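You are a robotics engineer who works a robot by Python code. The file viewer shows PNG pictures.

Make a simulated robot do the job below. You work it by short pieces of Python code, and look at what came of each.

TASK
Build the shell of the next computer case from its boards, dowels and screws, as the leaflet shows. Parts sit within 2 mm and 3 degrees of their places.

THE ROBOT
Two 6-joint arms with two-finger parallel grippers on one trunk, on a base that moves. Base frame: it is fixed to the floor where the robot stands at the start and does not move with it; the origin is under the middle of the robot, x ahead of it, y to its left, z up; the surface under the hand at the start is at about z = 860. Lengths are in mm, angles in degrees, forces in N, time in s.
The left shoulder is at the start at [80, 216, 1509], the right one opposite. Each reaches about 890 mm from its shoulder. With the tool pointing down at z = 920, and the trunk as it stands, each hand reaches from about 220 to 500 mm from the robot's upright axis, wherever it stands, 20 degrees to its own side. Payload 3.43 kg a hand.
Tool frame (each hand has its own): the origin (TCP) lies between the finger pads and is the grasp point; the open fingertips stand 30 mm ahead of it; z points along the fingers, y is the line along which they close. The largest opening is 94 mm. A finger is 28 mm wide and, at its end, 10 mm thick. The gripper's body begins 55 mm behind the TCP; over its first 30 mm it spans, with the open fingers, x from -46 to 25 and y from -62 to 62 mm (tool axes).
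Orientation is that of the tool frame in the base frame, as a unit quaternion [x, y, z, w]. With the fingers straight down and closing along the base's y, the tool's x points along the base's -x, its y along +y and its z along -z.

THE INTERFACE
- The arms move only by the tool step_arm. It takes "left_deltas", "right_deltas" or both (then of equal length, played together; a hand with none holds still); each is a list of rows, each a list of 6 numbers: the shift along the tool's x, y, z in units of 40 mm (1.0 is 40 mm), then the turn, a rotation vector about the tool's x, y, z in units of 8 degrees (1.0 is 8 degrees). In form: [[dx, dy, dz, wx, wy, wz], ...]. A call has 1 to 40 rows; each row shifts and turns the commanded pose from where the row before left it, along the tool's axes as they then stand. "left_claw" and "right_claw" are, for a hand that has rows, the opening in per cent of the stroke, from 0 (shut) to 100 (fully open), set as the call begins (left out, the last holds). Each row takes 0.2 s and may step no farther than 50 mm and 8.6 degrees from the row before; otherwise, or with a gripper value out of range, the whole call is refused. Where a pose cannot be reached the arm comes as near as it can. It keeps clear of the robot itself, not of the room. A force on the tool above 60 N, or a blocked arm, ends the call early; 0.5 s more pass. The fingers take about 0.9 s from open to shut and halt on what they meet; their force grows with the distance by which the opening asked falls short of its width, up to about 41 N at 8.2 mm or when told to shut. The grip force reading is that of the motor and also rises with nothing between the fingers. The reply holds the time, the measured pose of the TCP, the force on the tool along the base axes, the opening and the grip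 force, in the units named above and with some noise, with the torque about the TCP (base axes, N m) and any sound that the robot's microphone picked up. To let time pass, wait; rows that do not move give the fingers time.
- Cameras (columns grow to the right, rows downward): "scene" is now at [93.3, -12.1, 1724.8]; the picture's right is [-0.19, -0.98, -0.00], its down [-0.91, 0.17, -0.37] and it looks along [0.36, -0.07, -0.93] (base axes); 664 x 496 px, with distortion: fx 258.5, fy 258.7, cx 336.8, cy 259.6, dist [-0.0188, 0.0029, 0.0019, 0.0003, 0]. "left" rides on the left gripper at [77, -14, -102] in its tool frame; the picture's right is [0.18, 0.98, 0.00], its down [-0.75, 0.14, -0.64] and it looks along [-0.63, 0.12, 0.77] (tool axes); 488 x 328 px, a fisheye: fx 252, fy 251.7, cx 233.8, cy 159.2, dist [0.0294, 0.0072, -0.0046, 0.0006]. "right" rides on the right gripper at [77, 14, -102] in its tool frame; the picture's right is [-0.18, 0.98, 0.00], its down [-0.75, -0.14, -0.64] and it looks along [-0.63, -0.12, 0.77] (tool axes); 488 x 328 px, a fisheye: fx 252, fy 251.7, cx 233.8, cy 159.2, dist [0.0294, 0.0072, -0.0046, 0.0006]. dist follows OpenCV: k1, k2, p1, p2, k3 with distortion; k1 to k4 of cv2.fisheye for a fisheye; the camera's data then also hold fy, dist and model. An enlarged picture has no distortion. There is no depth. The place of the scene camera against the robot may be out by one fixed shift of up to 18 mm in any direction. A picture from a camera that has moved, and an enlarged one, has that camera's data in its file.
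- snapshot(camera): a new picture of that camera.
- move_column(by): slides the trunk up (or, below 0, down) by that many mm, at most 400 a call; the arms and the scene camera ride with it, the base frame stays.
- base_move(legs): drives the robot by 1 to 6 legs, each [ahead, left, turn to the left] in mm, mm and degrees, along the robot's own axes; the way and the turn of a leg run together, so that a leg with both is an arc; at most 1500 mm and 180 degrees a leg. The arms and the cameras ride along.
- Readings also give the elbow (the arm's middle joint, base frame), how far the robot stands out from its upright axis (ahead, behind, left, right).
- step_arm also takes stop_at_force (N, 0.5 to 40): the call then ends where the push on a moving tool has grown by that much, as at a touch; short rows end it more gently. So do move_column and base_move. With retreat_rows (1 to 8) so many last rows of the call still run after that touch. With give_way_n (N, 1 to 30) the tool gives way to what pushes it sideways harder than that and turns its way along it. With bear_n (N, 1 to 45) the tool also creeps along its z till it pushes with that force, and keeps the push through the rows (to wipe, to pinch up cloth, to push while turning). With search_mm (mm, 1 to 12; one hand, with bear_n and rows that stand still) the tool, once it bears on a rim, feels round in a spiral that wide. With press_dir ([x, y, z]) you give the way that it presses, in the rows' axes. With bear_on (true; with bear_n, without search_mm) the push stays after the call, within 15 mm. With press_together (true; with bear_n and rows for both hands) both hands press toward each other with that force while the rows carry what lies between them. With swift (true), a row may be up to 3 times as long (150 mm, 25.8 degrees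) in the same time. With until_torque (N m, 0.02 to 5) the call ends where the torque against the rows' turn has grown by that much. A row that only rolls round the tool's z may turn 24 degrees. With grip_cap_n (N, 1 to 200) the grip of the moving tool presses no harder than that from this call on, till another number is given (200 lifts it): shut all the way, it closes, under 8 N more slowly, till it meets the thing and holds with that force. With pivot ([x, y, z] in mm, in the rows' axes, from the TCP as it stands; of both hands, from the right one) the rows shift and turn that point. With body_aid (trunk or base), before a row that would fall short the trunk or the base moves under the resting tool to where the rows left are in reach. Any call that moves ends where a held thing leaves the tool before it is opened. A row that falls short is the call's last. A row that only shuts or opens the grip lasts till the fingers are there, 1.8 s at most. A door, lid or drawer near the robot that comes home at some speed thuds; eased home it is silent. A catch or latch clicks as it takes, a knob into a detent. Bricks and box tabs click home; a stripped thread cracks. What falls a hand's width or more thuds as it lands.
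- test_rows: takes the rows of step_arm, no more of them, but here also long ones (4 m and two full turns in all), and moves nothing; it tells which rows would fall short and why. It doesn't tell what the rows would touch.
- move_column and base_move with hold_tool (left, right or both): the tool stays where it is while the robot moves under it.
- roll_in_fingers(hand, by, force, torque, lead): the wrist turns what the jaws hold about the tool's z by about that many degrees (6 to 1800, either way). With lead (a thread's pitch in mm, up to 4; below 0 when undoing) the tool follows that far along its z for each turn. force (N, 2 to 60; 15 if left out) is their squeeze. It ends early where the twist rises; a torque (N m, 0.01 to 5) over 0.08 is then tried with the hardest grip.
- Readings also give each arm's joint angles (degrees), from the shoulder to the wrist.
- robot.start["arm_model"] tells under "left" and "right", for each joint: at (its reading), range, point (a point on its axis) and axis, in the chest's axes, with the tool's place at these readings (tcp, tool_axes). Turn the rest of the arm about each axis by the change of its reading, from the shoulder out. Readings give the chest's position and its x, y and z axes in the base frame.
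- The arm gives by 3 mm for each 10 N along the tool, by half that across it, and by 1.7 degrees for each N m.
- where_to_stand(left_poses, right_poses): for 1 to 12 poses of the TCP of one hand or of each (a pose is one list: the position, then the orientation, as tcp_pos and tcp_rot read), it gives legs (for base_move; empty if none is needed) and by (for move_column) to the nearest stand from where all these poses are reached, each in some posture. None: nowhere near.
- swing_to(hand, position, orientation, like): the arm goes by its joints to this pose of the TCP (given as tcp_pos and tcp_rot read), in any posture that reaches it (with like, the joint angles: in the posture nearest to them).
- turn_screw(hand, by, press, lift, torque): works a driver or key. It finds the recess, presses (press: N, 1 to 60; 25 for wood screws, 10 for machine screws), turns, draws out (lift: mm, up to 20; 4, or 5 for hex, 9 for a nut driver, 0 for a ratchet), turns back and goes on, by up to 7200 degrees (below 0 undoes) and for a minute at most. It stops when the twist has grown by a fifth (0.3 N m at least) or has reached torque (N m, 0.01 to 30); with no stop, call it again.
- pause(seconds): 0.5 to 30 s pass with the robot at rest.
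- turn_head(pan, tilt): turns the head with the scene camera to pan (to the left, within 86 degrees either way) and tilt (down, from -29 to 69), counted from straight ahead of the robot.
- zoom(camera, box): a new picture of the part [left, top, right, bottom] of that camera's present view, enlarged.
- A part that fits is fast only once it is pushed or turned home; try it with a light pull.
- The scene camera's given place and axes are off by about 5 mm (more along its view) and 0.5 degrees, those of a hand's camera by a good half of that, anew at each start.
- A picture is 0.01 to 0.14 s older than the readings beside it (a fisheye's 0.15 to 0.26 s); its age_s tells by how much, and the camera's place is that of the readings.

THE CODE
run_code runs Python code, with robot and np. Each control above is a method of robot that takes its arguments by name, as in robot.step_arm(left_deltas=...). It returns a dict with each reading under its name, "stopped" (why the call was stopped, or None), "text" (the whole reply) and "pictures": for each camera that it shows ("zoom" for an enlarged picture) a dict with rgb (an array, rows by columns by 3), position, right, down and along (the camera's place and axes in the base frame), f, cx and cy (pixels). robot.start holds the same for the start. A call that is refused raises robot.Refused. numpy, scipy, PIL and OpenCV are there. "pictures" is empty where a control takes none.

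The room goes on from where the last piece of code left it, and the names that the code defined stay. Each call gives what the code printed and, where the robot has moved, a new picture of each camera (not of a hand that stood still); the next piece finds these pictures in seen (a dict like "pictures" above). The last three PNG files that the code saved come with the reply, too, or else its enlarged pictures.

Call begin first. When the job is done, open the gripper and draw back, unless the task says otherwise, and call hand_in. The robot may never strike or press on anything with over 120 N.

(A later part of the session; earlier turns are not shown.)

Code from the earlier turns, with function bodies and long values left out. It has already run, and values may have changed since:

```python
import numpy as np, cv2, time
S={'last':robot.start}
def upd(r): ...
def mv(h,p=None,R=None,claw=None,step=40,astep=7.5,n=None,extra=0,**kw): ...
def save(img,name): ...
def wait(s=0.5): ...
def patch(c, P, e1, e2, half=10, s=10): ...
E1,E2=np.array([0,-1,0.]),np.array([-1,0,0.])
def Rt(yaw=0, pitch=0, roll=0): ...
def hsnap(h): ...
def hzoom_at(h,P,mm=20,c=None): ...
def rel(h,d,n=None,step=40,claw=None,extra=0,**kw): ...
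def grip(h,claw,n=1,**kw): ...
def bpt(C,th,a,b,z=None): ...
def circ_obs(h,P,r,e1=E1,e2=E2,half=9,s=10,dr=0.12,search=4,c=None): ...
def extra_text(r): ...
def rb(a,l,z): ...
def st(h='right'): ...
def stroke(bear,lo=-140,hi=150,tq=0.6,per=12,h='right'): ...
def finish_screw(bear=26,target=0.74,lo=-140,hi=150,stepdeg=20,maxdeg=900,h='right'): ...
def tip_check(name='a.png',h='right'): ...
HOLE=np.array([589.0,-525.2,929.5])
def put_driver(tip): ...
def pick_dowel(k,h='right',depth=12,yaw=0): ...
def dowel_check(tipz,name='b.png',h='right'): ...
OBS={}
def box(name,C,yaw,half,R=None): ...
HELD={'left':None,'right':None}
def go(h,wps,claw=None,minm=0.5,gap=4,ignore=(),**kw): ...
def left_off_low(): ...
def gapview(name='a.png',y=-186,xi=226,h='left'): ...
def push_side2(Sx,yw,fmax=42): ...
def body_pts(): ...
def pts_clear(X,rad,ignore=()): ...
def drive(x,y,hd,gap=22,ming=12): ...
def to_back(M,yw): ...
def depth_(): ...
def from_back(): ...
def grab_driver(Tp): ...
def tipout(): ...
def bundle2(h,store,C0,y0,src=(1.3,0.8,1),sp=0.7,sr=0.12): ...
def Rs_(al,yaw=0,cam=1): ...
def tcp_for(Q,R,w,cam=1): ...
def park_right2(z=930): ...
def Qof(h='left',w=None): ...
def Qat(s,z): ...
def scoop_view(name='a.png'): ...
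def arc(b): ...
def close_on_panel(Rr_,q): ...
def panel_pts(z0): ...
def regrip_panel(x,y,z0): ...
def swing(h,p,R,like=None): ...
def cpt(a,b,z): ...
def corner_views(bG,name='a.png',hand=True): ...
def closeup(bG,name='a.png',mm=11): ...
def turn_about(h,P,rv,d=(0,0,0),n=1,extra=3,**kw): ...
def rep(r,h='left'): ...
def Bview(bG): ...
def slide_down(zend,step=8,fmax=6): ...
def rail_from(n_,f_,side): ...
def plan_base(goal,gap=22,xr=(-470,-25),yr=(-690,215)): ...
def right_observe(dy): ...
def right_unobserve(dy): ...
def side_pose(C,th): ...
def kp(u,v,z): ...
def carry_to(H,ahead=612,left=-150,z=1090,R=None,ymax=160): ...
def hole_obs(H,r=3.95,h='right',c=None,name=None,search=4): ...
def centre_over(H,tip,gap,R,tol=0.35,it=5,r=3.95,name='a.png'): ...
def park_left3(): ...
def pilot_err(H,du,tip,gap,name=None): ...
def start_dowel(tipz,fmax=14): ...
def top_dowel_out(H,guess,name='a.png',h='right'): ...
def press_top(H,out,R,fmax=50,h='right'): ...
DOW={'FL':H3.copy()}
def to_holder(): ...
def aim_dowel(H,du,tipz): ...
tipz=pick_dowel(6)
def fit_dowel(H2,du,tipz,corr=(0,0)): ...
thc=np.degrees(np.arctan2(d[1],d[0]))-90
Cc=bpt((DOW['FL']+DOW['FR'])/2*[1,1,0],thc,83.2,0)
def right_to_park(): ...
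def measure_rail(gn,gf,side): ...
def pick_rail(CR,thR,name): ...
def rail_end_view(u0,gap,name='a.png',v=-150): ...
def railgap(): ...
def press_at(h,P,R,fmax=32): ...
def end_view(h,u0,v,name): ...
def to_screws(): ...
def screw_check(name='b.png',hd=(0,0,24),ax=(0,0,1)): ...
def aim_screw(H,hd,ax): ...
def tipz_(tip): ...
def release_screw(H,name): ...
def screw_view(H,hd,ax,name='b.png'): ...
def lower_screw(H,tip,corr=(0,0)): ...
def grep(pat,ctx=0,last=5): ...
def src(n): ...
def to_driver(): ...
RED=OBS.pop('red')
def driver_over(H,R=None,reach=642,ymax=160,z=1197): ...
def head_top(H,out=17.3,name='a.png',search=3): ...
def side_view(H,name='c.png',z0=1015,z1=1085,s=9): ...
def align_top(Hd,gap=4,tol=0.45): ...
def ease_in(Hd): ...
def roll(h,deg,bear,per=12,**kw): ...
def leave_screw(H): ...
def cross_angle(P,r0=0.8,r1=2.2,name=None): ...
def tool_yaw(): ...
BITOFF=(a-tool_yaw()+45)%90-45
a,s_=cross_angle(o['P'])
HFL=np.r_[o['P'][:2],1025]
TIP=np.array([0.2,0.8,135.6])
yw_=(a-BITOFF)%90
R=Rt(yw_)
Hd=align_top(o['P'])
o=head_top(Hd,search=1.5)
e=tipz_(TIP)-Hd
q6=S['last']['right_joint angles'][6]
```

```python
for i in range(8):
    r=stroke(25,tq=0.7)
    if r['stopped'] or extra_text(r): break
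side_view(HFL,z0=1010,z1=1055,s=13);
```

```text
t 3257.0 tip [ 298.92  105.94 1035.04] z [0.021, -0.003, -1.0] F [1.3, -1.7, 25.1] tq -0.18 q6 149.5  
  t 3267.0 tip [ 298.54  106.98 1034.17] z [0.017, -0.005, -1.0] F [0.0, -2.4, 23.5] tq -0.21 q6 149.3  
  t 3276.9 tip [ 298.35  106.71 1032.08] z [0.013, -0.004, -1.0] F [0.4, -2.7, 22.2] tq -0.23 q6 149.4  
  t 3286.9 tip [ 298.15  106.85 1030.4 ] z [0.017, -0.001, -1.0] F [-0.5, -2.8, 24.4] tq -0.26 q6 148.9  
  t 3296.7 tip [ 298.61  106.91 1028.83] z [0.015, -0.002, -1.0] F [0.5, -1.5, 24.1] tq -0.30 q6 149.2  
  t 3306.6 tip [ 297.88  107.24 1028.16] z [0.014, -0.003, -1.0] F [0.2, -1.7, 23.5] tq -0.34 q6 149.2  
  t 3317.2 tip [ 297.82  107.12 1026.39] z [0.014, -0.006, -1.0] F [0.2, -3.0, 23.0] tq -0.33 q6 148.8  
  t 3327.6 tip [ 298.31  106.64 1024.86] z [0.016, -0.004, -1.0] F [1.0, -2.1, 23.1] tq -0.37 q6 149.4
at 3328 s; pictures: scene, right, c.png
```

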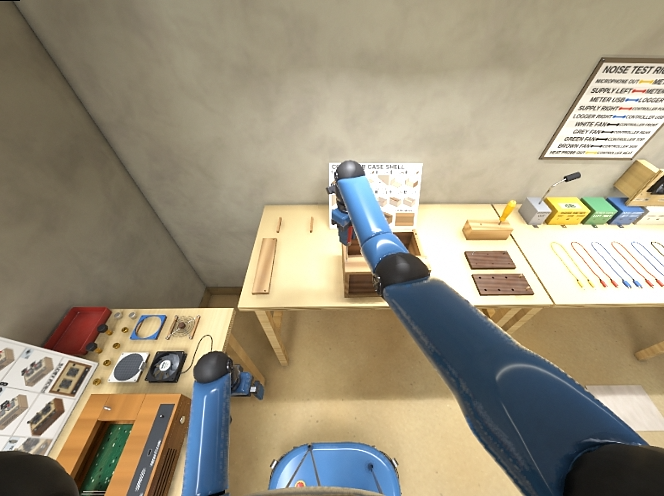

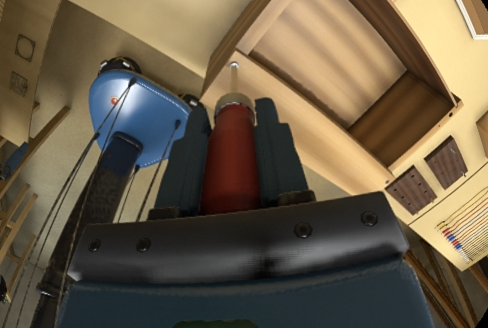

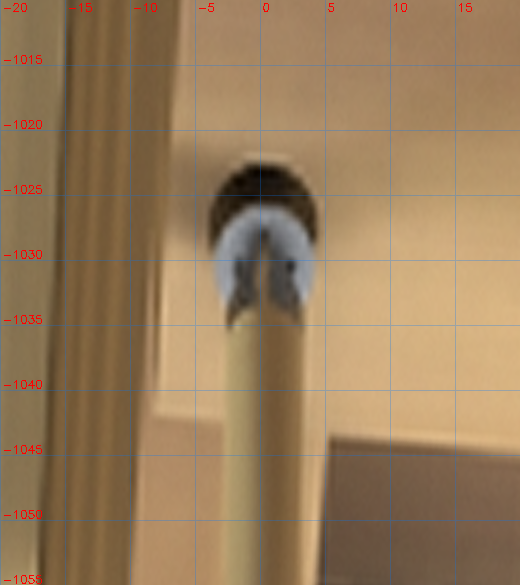

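```python
r=stroke(25,tq=0.65)
finish_screw(stepdeg=14)
side_view(HFL,z0=1010,z1=1055,s=13);
```

```text
t 3338.9 tip [ 298.63  106.43 1023.81] z [0.016, -0.006, -1.0] F [0.3, -2.7, 23.5] tq -0.42 q6 149.5  
390 ['back', 0.41, 0.44, 0.31, 0.4, 0.43, 0.41, 0.42, 0.39, 0.42, 0.42, 0.46, 0.41, 0.42, 0.4, 0.48, 0.41, 0.42, 0.46, 0.48, 0.42, 'back', 0.46, 0.42, 0.4, 0.43, 0.02, 0.09, 0.59, 0.68, 0.82]
  t 3372.8 tip [ 297.23  107.4  1022.06] z [0.016, -0.007, -1.0] F [-0.4, -1.7, 26.3] tq -0.82 q6 -30.6
at 3373 s; pictures: scene, right, c.png
```

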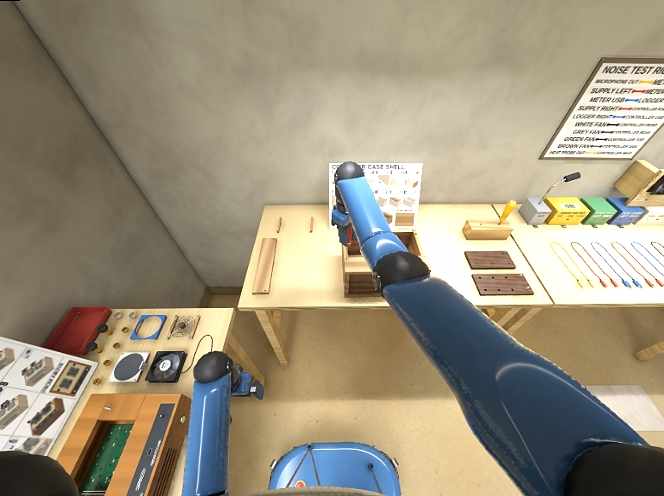

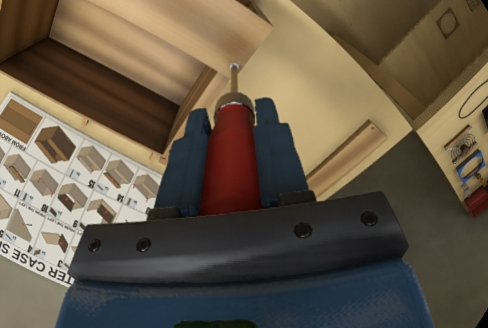

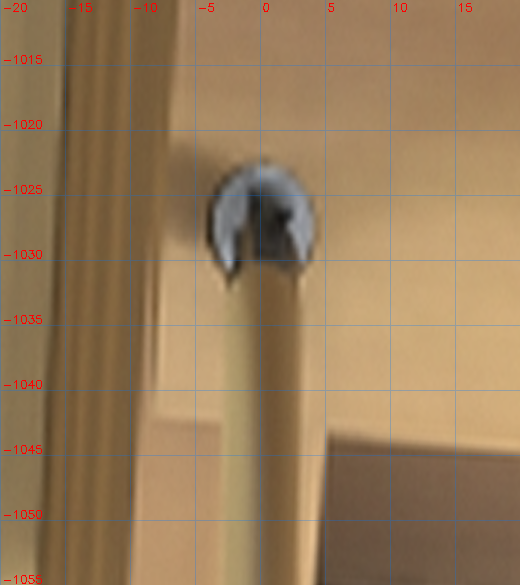

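```python
o=leave_screw(HFL); OBS.pop('scFL'); HFL=o['P'].copy(); HFR=np.array([303.6,-178.3,1025])
print(Cc,thc); d=HFL-HFR; print(np.linalg.norm(d),np.degrees(np.arctan2(-d[0],d[1])))
HELD['right']=np.array([[0,0,z] for z in range(40,137,12)],float)
def driver_home():
    go('right',[(rb(720,-200,1197),Rt(0))])
    drive(-400,-330,0)
    go('right',[(rb(700,-216,1150),Rt(-45)),(rb(684,-216,1095),Rt(-90))])
    drive(-145,-330,15)
    go('right',((588.6,-525.2,1092),Rt(-90))); wait()
    o=circ_obs('right',HOLE,4.6,half=12,s=10,dr=0.25,search=5); print(o['P'],o['r'],o['sc']); save(o['im'],'c.png'); tip_check('b.png'); return o
o=driver_home()
```

```text
t 3373.9 tip [ 296.65  107.25 1022.52] z [0.012, 0.001, -1.0] F [0.5, -1.3, 16.5] tq -0.01 q6 -43.3  
  t 3376.0 tip [ 295.36  107.21 1027.47] z [-0.0, 0.001, -1.0] F [-0.3, 1.3, -1.7] tq -0.01 q6 -43.3  
[ 296.34  107.09 1025.  ] 3.877156098003013 0.07464634627103806
[355.18 -35.33   0.  ] 2.4357358458767777
285.4774676506211 1.4575939665208175
path [(-411.0, 160.0, -0.0), (-411.0, 160.0, 0.0), (-400, -330, 0)] 22
base [-397.6 -330.     0.3] [-399.4, -330.9, 0.3]
path [(-398.0, -330.0, 0.0), (-398.0, -330.0, 15.0), (-145, -330, 15)] 22
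base [-397.2 -330.5   14.9] [-399.5, -330.1, 15.0]
base [-150.8 -330.4   15.4] [-148.7, -332.4, 15.4]
[ 588.59 -525.63  929.5 ] 5.491908236327574 0.07558368146419525
at 3396 s; pictures: scene, right, left, a.png, c.png, b.png
```

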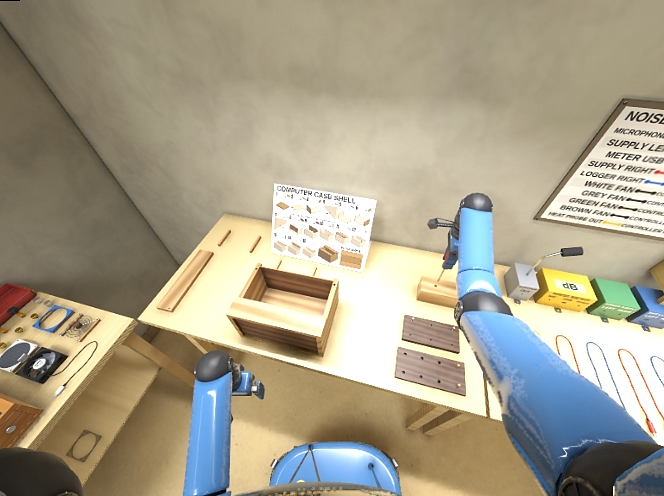

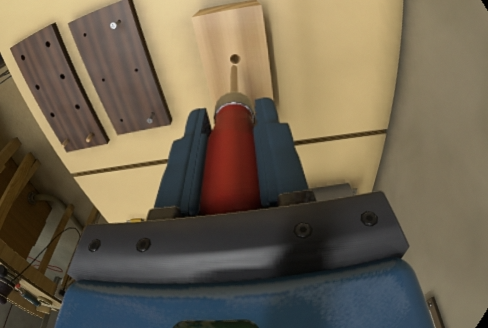

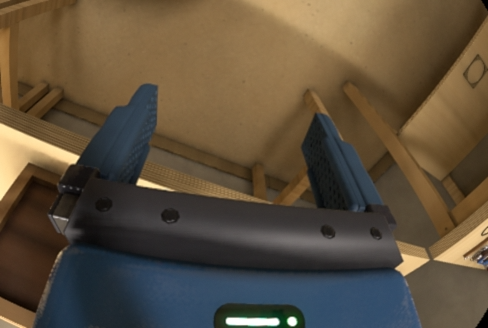

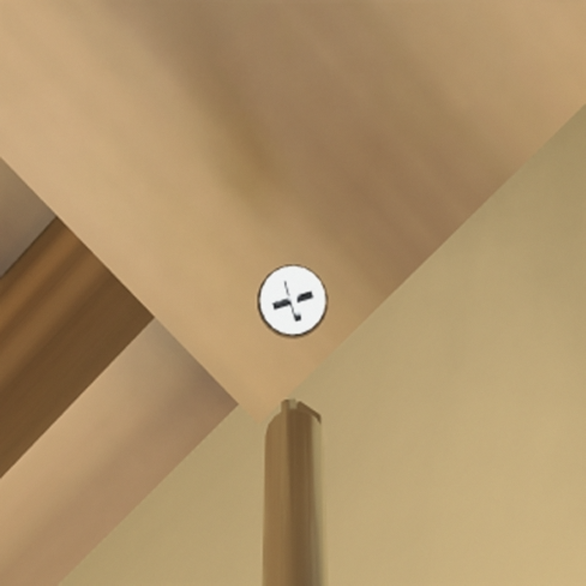

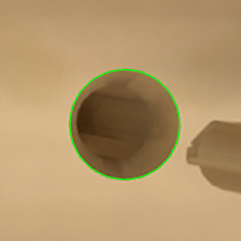

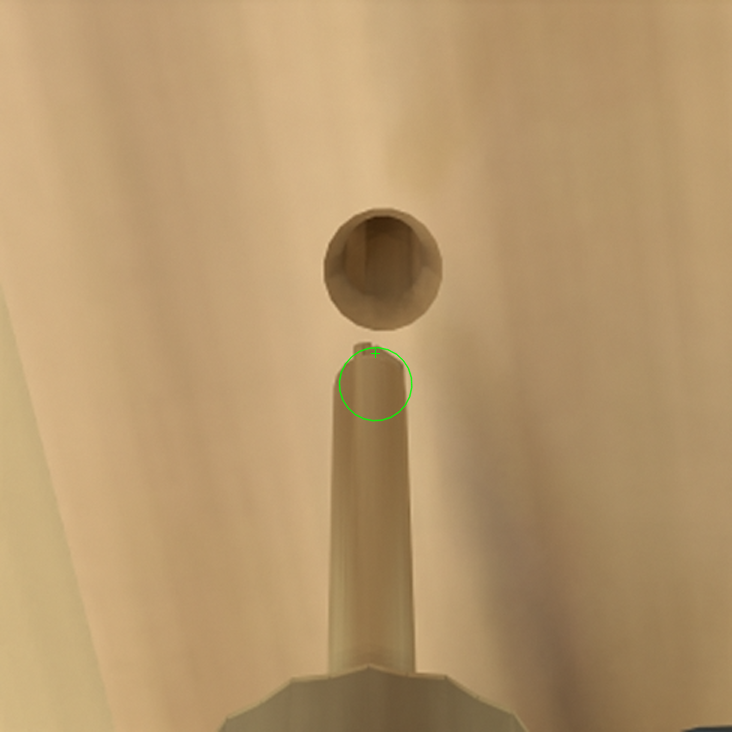

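```python
HELD['right']=None
put_driver(np.array([0.5,0.35,135.6])); OBS['red']=RED
wait(); Tp=np.array([590,-526,1056.]); z=hzoom_at('right',Tp,22); im=patch(z,Tp,E1,E2,16,12); save(im,'b.png')
# case pose from the two front screws
d=HFL-HFR; thc=np.degrees(np.arctan2(-d[0],d[1])); M_=(HFL+HFR)/2; Cc=bpt([M_[0],M_[1],0],thc,58.2,0,0); print(Cc,thc,OBS['case'])
```

```text
[-0.47  2.58 -0.59] [ 589.41 -526.03 1009.89]
  > stopped in row 11 (right hand): the force on the tool changed by as much as was asked; the commanded pose now lies on the row's line, as far along as the tool got 
[0.01 1.28 0.81] [ 587.86 -525.67 1000.82]
  grip right 51.8 0.1  
[358.15 -34.13   0.  ] 1.4575939665208175 (array([355.18, -35.33, 935.  ]), Rotation.from_matrix(array([[ 1.  , -0.04,  0.  ],
                            [ 0.04,  1.  ,  0.  ],
                            [ 0.  ,  0.  ,  1.  ]])), array([110., 150.,  75.]))
at 3414 s; pictures: scene, right, b.png
```

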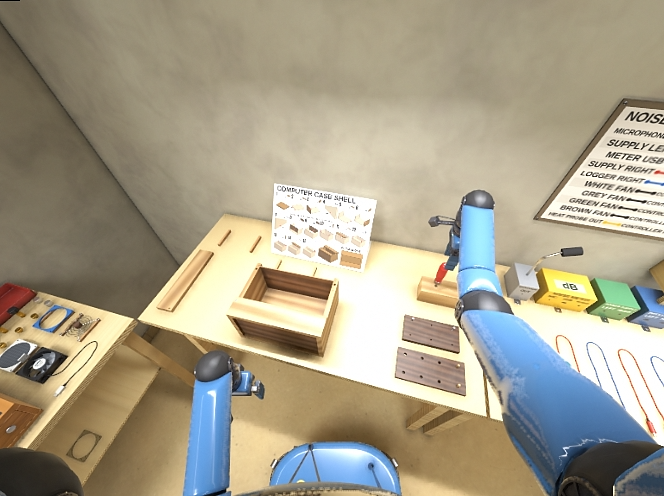

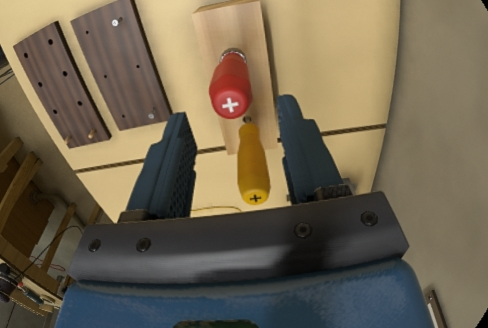

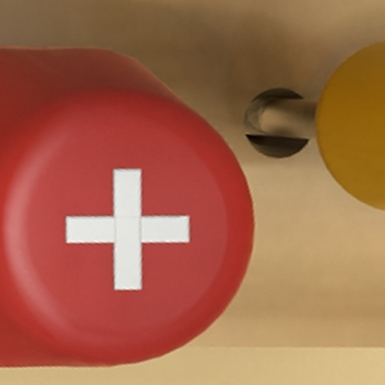

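```python
TPRED=np.array([586.9,-520.6,1056.])
box('case',kp(0,0,935),thc,[110,150,75]); box('railF',kp(-77.5,0,1017.5),thc,[32.5,150,7.5])
go('right',[((500,-535,1090),Rt(-70)),((400,-540,1020),Rt(-20))])
drive(-185,-330,0)
go('right',((300,-560,965),Rt(0)))
tipz=pick_dowel(3); HELD['right']=np.array([[0,0,tipz]]); print(tipz)
grep('dowel_check(',0,3); grep('fit_dowel(',0,4)
```

```text
Traceback (most recent call last):
  File "code300", line 3, in <module>
    go('right',[((500,-535,1090),Rt(-70)),((400,-540,1020),Rt(-20))])
    ~~^^^^^^^^^^^^^^^^^^^^^^^^^^^^^^^^^^^^^^^^^^^^^^^^^^^^^^^^^^^^^^^
  File "code116", line 56, in go
    if c_[0]<gap: raise RuntimeError('too close: %s'%(c_,))
                  ^^^^^^^^^^^^^^^^^^^^^^^^^^^^^^^^^^^^^^^^^
RuntimeError: too close: (2.7, 'red', array([ 533., -531., 1094.]))
at 3414 s; pictures: none, as the robot has not moved
```

```python
go('right',[((525,-530,1106),Rt(-88)),((470,-535,1062),Rt(-60)),((400,-540,1020),Rt(-20))])
drive(-185,-330,0)
go('right',((300,-560,965),Rt(0)))
tipz=pick_dowel(3); HELD['right']=np.array([[0,0,tipz]]); print(tipz)
grep('dowel_check(',0,3); grep('fit_dowel(',0,4)
```

```text
path [(-149.0, -331.0, 15.0), (-149.0, -331.0, 0.0), (-185, -330, 0)] 22
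base [-149.  -329.8   -0.1] [-154.7, -333.8, 0.0]
base [-186.6 -329.9   -0.1] [-183.4, -329.2, -0.1]
  offset [ -1.3   -0.6  -17.21] 2.83 0.052
  offset [ -0.58  -0.58 -16.78] 2.83 0.053
  offset [  0.22   0.48 -16.39] 2.83 0.053
  offset [  0.25   0.44 -16.37] 2.82 0.054
  offset [  0.26  -0.13 -16.99] 2.84 0.052
  grip right 6.5 40.8  
  F [ 0.24  0.2  -0.04]
t 3437.7 stopped: None
  right [266.8, -612.4, 964.2] x [-1.0, 0.004, 0.002] z [-0.002, 0.002, -1.0] F [-0.5, -0.5, -0.7] T [0.01, 0.01, -0.02] w 6.5 g 41.0
46.98878908622555
code250 18 to_holder(); tipz=pick_dowel(6); print(tipz); dowel_check(tipz,'c.png'); HELD['right']=np.array([[0,0,tipz]])
code300 6 grep('dowel_check(',0,3); grep('fit_dowel(',0,4)
code301 4 grep('dowel_check(',0,3); grep('fit_dowel(',0,4)
code251 0 def fit_dowel(H2,du,tipz,corr=(0,0)):
code251 7 DOW['FR']=fit_dowel(H2,25,tipz,(-0.4,0.4)); box('dFR',DOW['FR']+[0,0,4],0,[4,4,4]); print(DOW)
code300 6 grep('dowel_check(',0,3); grep('fit_dowel(',0,4)
code301 4 grep('dowel_check(',0,3); grep('fit_dowel(',0,4)
at 3438 s; pictures: scene, right, left, 7571_zoom.png, 7576_zoom.png, 7581_zoom.png
```

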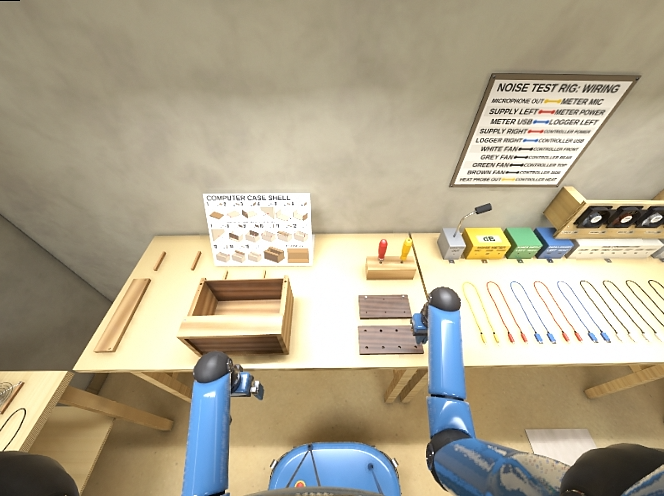

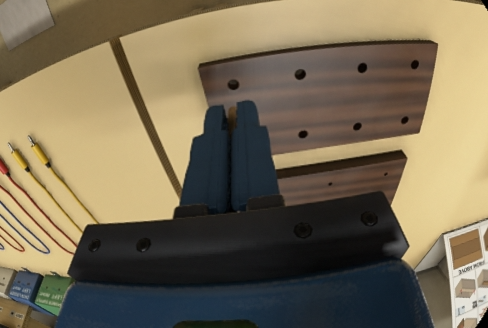

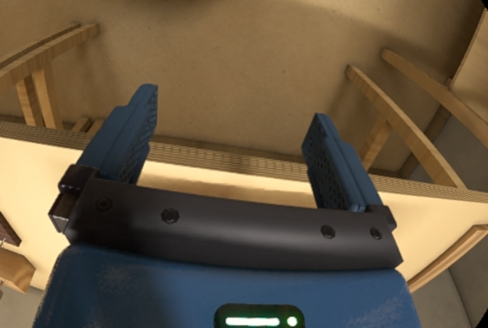

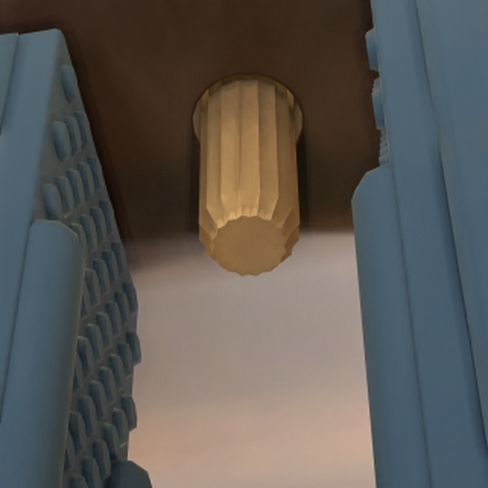

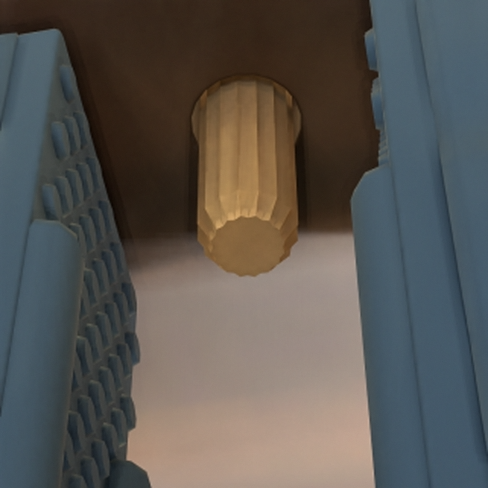

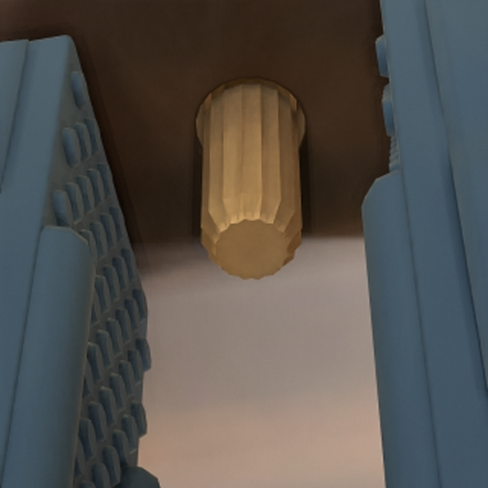

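```python
dowel_check(tipz,'c.png')
H=kp(83.2,142.5,1010); print(H); carry_to(H); tip=np.array([0,0,tipz])
H2=aim_dowel(H,-25,tipz); print(H2)
```

```text
[ 437.7   110.44 1010.  ]
path [(-186.0, -331.0, -0.0), (-186.0, -331.0, 0.0), (-148.0, 160.0, 0.0)] 22
base [-146.1  166.9   -0.6] [-144.9, 169.2, -0.7]
  hole [ 438.2   109.68 1010.  ] 3.97 err [-0.46 -0.43 -0.44] tilt [-0.02 -0.05]
[-0.66 -0.35 -0.31]
[-0.66 -0.38 -0.29]
[0.2  0.42 0.52]
[ 438.25  110.18 1010.  ]
at 3451 s; pictures: scene, right, left, c.png, a.png, b.png
```

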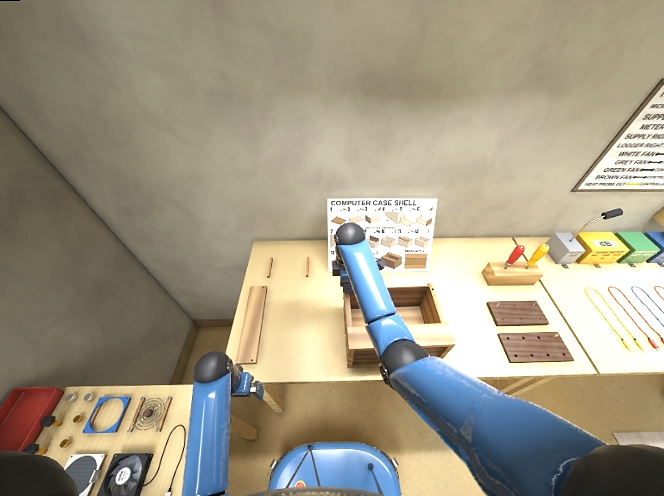

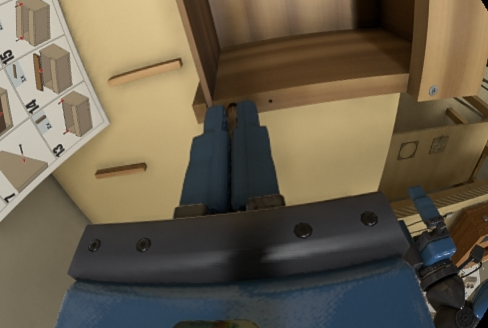

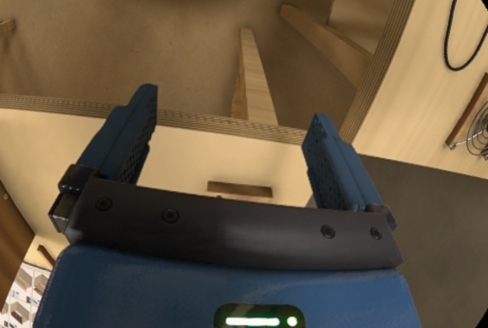

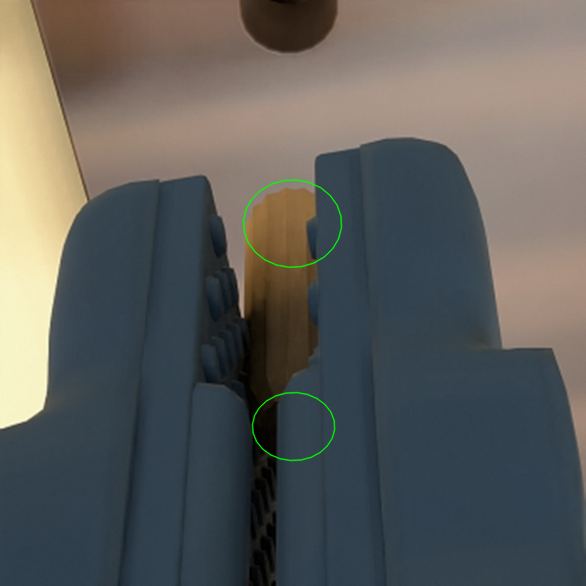

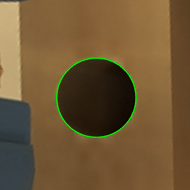

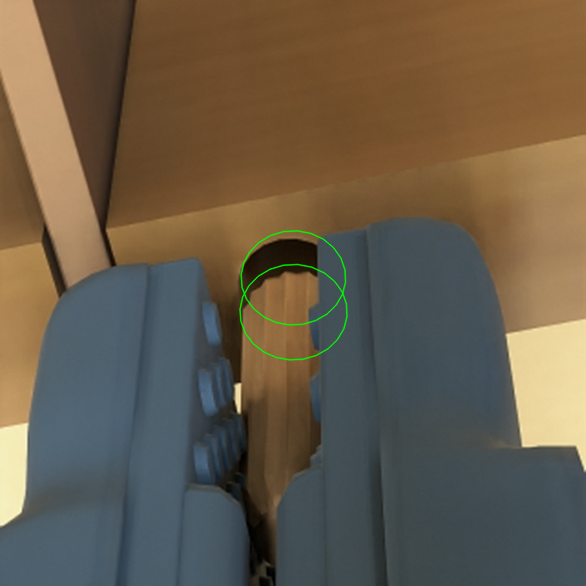

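```python
rel('right',[0,0,-1.5],n=1)
dep=start_dowel(tipz); assert dep>3.5
HELD['right']=None; grip('right',30,2); r=rel('right',[0,0,32],n=5); grip('right',75,1); wait()
e,H2=pilot_err(H2,-25,tip,4); out=top_dowel_out(H2,22,'b.png'); print(dep,out)
```

```text
depth 1.0 [0.2 0.3 0.2]
  depth 2.7 [ 0.4 -0.4  0.7]
  depth 5.1 [ 1.6 -0.7  3.7]
  depth 6.2 [ 0.2 -0.3  6.5]
  depth 6.5 [ 0.4 -0.5 10.4]
  depth 8.1 [-0.4  0.1 14. ]
  depth 8.9 [-0.1 -0.6 17. ]
  depth 8.7 [ 1.18 -0.37 16.66]
  grip right 28.2 0.1  
  grip right 70.2 0.0  
  stands out 20.80 off 0.06 r 3.08 sc 0.038
8.66128228242087 20.804616854305408
at 3462 s; pictures: scene, right, b.png
```

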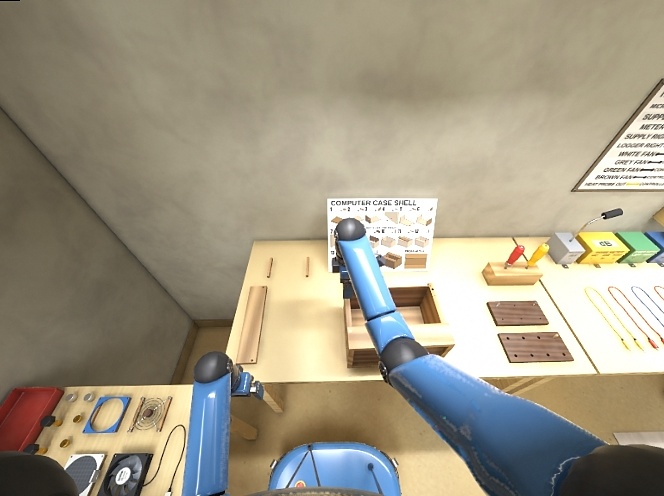

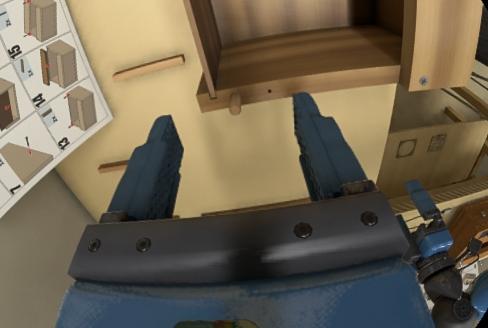

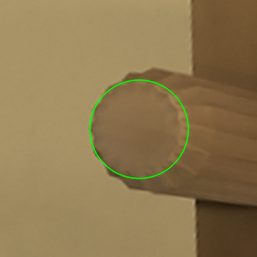

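```python
press_top(H2,out,Rt(90)); grip('right',75,1); wait()
e,H3=pilot_err(H2,-25,tip,4); print(H3-H2); out=top_dowel_out(H3,8.0)
```

```text
grip right 0.0 28.1  
  out 21.2 [-0.05  0.23  1.3 ] [-0.43  0.32]
  out 20.9 [-0.45 -0.84  8.57] [-0.16  0.14]
  out 21.1 [-1.26 -1.38 16.43] [-0.09  0.44]
  out 19.2 [-1.85 -2.16 21.  ] [0.44 0.65]
  out 17.8 [-2.7  -1.43 24.69] [-0.3   0.52]
  out 15.0 [-1.3  -0.78 28.98] [-0.3   0.14]
  out 13.9 [-1.67 -2.14 32.68] [-0.15  1.18]
  out 12.1 [-2.46 -0.9  37.03] [0.02 0.4 ]
  out 10.9 [-0.92 -2.93 41.14] [-0.67  1.27]
  out 10.1 [-1.06 -3.06 42.99] [0.02 0.72]
  out 8.4 [-1.69 -1.8  45.78] [0.04 1.27]
  out 8.0 [-1.47 -1.27 47.48] [-0.19  0.85]
  out 7.7 [-2.42 -1.39 48.44] [-0.3   0.83]
  out 7.9 [-2.23 -1.7  50.69] [-0.51  0.96]
  grip right 37.8 0.1  
  grip right 69.9 0.1  
[0.76 0.95 0.  ]
  stands out 7.68 off 0.15 r 3.12 sc 0.041
at 3490 s; pictures: scene, right, a.png
```

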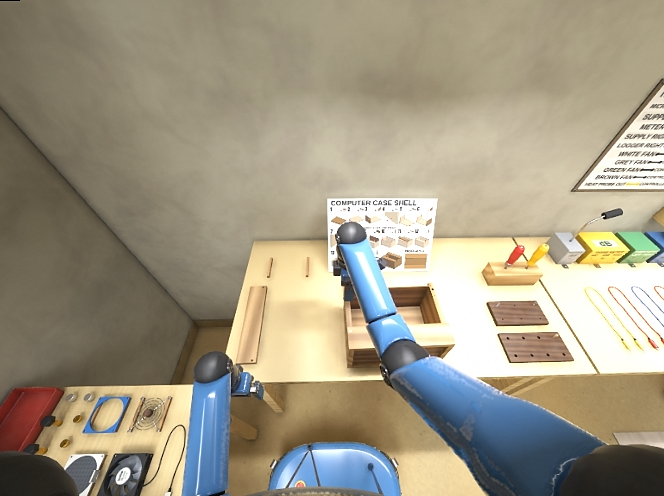

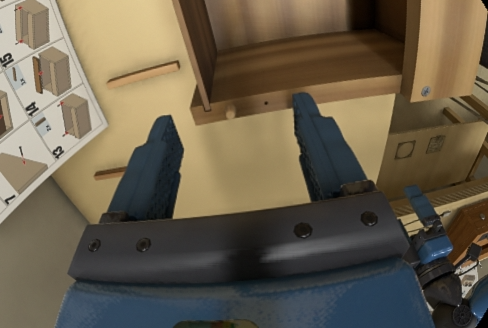

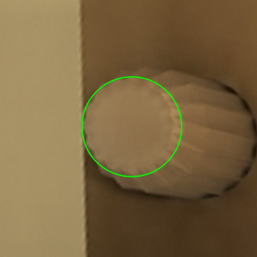

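```python
DOW['BL']=H3; box('dBL',H3+[0,0,4],0,[4,4,4])
to_holder(); tipz=pick_dowel(7); print(tipz); dowel_check(tipz,'c.png'); HELD['right']=np.array([[0,0,tipz]]); tip=np.array([0,0,tipz])
H=kp(83.2,-142.5,1010); print(H); carry_to(H)
H2=aim_dowel(H,-25,tipz); print(H2)
```

```text
path [(-146.0, 167.0, -1.0), (-146.0, 167.0, 0.0), (-185, -330, 0)] 22
base [-184.1 -326.7   -0.5] [-184.6, -330.1, -0.4]
  offset [ -0.09  -0.9  -18.58] 2.85 0.05
  offset [  0.24   0.1  -19.02] 2.84 0.05
  grip right 6.4 40.9  
  F [-0.28 -0.09  0.17]
t 3509.4 stopped: None
  right [328.3, -612.3, 968.1] x [-1.0, 0.004, 0.006] z [-0.006, -0.004, -1.0] F [-0.3, 0.3, -0.4] T [0.0, 0.0, -0.01] w 6.4 g 40.5
49.01589909074505
[ 444.95 -174.46 1010.  ]
path [(-184.0, -327.0, -1.0), (-184.0, -327.0, 0.0), (-163.0, -24.0, 0.0)] 22
base [-162.7  -19.6   -0.2] [-161.7, -23.1, -0.3]
  hole [ 444.26 -173.91 1010.  ] 3.97 err [ 0.08  0.28 -0.88] tilt [0.08 0.07]
[-0.19  0.09  0.81]
[ 444.69 -175.07 1010.  ]
at 3520 s; pictures: scene, right, left, c.png, a.png, b.png
```

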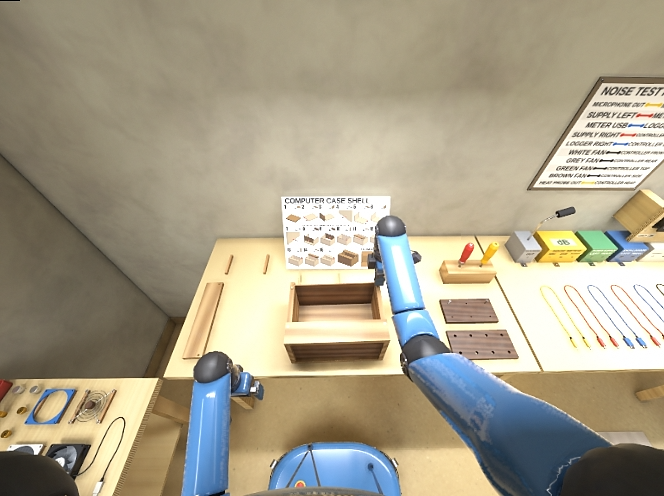

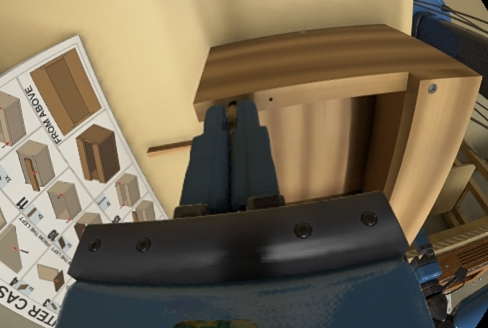

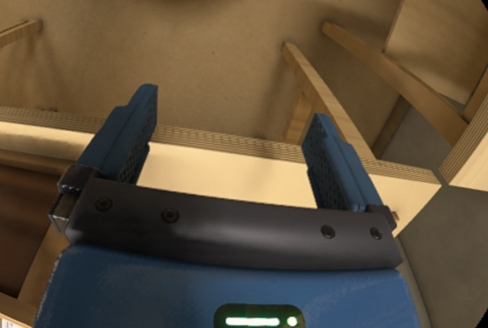

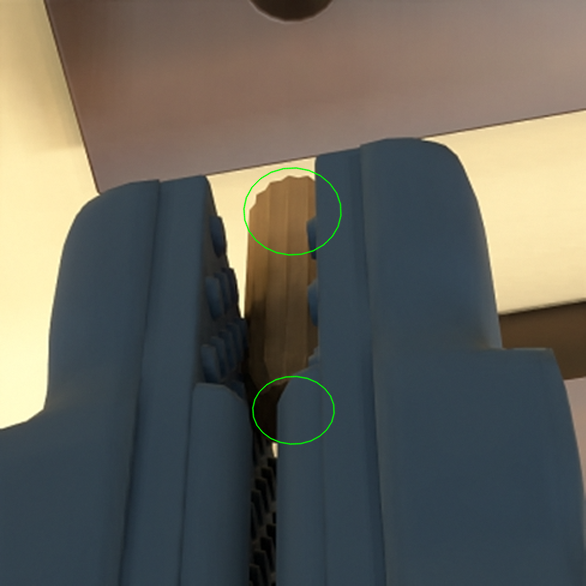

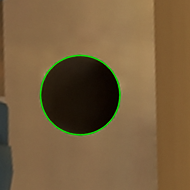

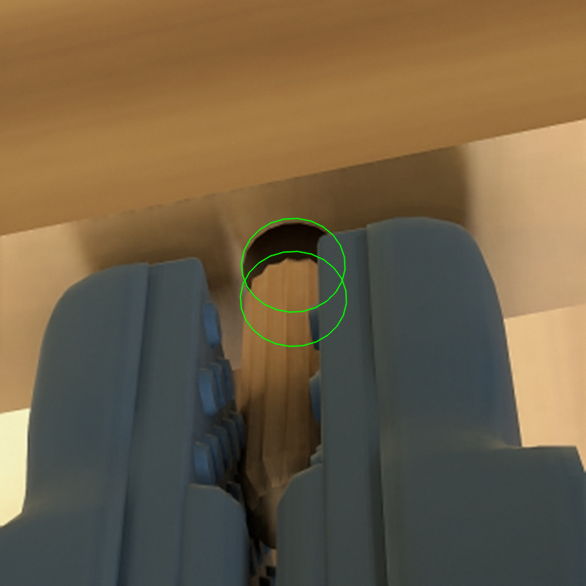

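```python
rel('right',[0,0,-1.5],n=1)
dep=start_dowel(tipz); assert dep>3.5
HELD['right']=None; grip('right',30,2); r=rel('right',[0,0,32],n=5); grip('right',75,1); wait()
e,H2=pilot_err(H2,-25,tip,4); out=top_dowel_out(H2,22,'b.png'); print(dep,out)
```

```text
depth 0.2 [ 0.  -0.6 -0.1]
  depth 2.5 [-0.1  0.4  0.4]
  depth 5.0 [-1.  -0.3  3.1]
  depth 5.5 [0.1 0.7 6.8]
  depth 7.6 [2.  0.1 9.4]
  depth 8.9 [ 2.8 -1.4  0.2]
  depth 12.5 [-1.9  0.6 11.5]
  depth 14.5 [-2.1 -0.8 13.3]
  depth 14.5 [-1.5 -2.7 18.7]
  depth 17.6 [-0.05 -2.18 16.12]
  grip right 28.0 0.0  
  grip right 70.5 0.0  
  stands out 19.41 off 0.12 r 2.97 sc 0.044
17.617135051555124 19.408589844132496
at 3533 s; pictures: scene, right, b.png
```

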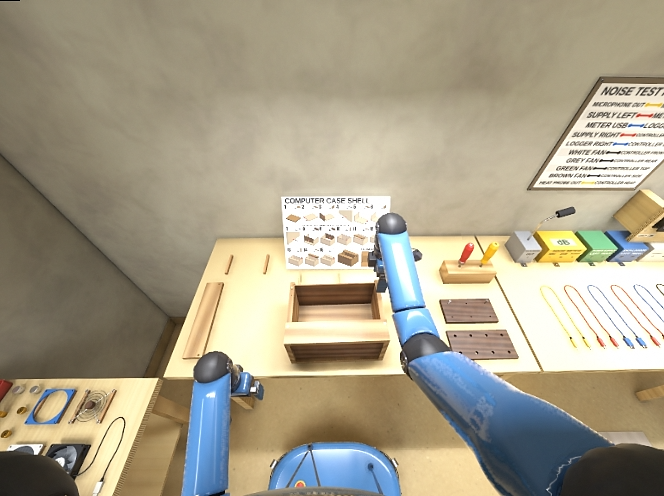

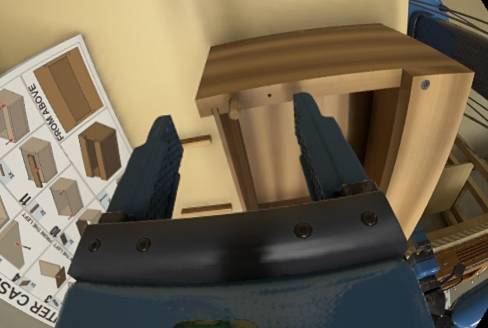

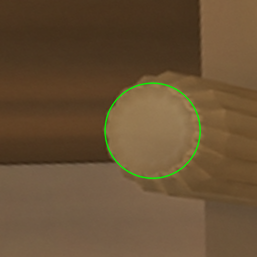

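```python
press_top(H2,out,Rt(90)); grip('right',75,1); wait()
e,H3=pilot_err(H2,-25,tip,4); print(H3-H2); out=top_dowel_out(H3,8.0)
```

```text
grip right 0.1 28.6  
  out 19.9 [-0.17  0.01  0.6 ] [-0.51 -0.49]
  out 19.7 [ 0.25 -0.51  7.9 ] [-1.13 -0.87]
  out 20.0 [ 0.02  0.09 15.29] [-0.27  0.58]
  out 18.3 [-1.02 -1.93 22.21] [0.2  0.81]
  out 16.9 [-1.81 -0.37 25.28] [0.37 0.37]
  out 15.4 [ 0.53 -3.48 29.25] [-0.03 -0.37]
  out 13.7 [-3.66 -0.46 33.13] [-0.14  0.67]
  out 12.0 [-2.4  -1.78 36.64] [-0.13 -0.61]
  out 10.1 [-1.86 -1.77 41.6 ] [ 0.3  -0.02]
  out 9.5 [-3.01 -1.53 43.82] [-0.72  0.54]
  out 8.0 [-1.57  0.85 46.16] [-0.09  1.28]
  out 7.6 [-0.52  1.72 47.13] [-0.02  1.28]
  out 8.7 [-1.78  2.26 48.76] [0.64 2.22]
  > stopped in row 2 (right hand): the force on the tool passed its limit at 76 N (the readings are from after the stop); the commanded pose is now the measured one 
  out 8.2 [-3.8 -0.2  9. ] [6.04 0.74]
  grip right 38.1 0.0  
  grip right 70.3 0.1  
[-0.   -0.83  0.  ]
  stands out 7.34 off 0.03 r 3.02 sc 0.045
at 3560 s; hardest force stop 76 N; pictures: scene, a.png
```

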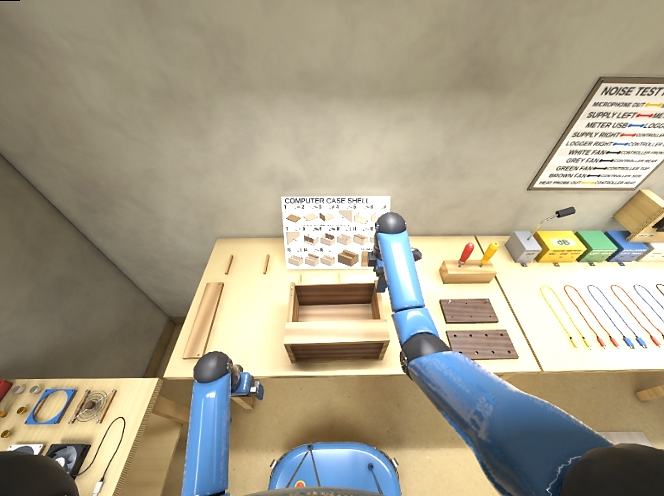

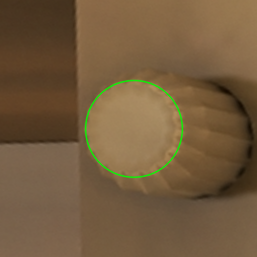

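```python
DOW['BR']=H3; box('dBR',H3+[0,0,4],0,[4,4,4]); print(DOW, np.linalg.norm(DOW['BL']-DOW['BR']))
c=hsnap('right'); save(c['rgb'],'a.png'); z=hzoom_at('right',H3,30,c); save(z['rgb'],'b.png')
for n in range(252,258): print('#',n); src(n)
```

```text
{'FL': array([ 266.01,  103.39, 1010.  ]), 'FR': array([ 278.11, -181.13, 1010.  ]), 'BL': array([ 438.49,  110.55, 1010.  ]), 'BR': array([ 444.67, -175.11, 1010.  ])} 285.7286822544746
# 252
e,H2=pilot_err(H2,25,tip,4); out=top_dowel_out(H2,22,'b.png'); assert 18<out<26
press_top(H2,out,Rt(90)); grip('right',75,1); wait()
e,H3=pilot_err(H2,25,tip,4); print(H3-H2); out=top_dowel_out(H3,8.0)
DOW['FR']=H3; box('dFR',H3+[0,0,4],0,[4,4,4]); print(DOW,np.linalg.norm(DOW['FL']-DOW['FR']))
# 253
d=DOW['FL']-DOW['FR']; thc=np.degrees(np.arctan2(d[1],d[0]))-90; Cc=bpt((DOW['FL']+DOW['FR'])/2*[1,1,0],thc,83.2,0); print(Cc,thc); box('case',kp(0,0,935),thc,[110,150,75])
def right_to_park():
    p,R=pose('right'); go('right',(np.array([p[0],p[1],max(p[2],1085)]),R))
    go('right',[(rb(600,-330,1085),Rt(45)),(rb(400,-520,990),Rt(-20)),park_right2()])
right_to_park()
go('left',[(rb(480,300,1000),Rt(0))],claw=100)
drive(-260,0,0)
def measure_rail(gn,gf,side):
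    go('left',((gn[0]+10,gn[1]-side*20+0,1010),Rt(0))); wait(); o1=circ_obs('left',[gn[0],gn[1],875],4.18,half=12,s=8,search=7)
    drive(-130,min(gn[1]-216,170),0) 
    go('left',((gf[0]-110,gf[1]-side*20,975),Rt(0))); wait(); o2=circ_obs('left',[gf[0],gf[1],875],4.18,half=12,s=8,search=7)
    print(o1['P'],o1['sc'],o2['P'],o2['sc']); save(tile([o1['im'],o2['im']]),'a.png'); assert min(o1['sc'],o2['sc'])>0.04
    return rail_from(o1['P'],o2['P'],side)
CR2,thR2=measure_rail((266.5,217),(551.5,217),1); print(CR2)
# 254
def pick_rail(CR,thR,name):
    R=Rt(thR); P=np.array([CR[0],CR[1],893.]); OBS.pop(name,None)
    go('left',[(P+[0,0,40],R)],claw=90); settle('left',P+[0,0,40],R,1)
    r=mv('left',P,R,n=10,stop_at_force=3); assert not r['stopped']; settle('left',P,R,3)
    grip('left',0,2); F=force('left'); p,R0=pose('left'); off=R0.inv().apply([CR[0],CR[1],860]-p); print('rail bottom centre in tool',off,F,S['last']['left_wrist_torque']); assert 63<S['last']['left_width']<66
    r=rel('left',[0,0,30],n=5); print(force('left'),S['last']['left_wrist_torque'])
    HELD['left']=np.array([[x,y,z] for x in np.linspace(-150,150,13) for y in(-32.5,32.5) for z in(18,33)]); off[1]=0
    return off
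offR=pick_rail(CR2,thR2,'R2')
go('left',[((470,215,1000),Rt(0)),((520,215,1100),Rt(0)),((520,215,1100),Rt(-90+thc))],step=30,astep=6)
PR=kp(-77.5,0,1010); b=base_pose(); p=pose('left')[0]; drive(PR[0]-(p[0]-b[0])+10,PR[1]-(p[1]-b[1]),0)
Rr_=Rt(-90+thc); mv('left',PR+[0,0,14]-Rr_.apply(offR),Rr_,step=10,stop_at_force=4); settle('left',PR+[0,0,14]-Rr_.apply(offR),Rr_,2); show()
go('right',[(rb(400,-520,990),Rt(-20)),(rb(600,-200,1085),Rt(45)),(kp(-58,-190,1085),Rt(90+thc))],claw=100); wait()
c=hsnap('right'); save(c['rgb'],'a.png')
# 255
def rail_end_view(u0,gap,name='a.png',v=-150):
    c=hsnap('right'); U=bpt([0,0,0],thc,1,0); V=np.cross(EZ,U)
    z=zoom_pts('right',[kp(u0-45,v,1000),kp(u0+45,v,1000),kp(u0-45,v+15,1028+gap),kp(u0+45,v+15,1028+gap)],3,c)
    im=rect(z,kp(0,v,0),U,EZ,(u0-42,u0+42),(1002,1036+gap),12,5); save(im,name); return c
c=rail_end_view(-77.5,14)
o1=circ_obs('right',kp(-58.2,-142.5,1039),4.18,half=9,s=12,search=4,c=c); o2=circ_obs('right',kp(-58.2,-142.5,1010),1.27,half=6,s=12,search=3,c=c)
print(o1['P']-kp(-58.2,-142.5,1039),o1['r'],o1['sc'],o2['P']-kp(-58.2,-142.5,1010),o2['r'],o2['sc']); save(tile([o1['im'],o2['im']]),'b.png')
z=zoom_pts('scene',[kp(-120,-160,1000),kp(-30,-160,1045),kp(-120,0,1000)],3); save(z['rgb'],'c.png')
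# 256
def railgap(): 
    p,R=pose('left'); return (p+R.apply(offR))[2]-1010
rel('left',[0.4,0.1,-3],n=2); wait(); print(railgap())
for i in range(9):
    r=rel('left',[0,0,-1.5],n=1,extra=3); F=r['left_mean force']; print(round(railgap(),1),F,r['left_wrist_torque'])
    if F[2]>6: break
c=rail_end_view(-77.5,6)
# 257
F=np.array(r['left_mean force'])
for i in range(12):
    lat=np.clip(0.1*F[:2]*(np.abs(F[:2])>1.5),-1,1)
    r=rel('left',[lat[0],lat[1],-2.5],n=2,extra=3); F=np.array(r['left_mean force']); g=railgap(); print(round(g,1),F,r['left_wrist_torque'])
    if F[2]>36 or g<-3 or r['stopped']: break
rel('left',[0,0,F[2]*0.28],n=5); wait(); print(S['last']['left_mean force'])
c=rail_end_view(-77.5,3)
at 3560 s; pictures: a.png, b.png
```

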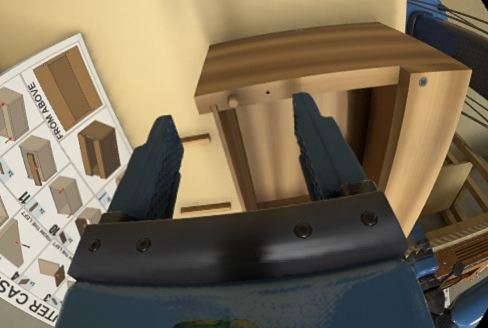

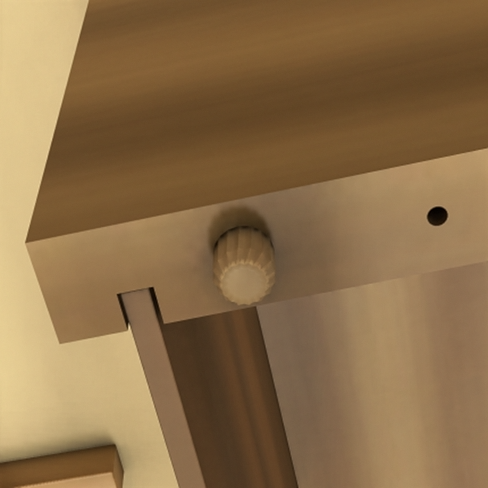

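```python
d=DOW['BL']-DOW['BR']; thc=np.degrees(np.arctan2(d[1],d[0]))-90; Cc=bpt((DOW['BL']+DOW['BR'])/2*[1,1,0],thc,-83.2,0); print(Cc,thc); box('case',kp(0,0,935),thc,[110,150,75]); box('railF',kp(-77.5,0,1017.5),thc,[32.5,150,7.5])
right_to_park()
drive(-260,160,0)
go('left',[(rb(480,280,1000),Rt(0))],claw=100)
CR1,thR1=measure_rail((273,425),(557.6,432),-1); print(CR1,thR1)
```

```text
[358.4  -34.08   0.  ] 1.2398126623439367
path [(-163.0, -18.0, -0.0), (-163.0, -18.0, 0.0), (-260, 160, 0)] 22
base [-259.4  159.7   -0.1] [-259.8, 154.3, -0.1]
path [(-260.0, 158.0, -0.0), (-260.0, 158.0, 0.0), (-130, 170, 0)] 22
base [-131.1  169.1   -0.2] [-132.8, 170.7, -0.2]
[272.01 423.08 875.  ] 0.07049234956502914 [558.52 431.63 875.  ] 0.06582744419574738
length 286.6349595480999 yaw 1.7090606477108023
[414.68 447.05 875.  ] 1.7090606477108023
at 3577 s; pictures: scene, right, left, a.png
```

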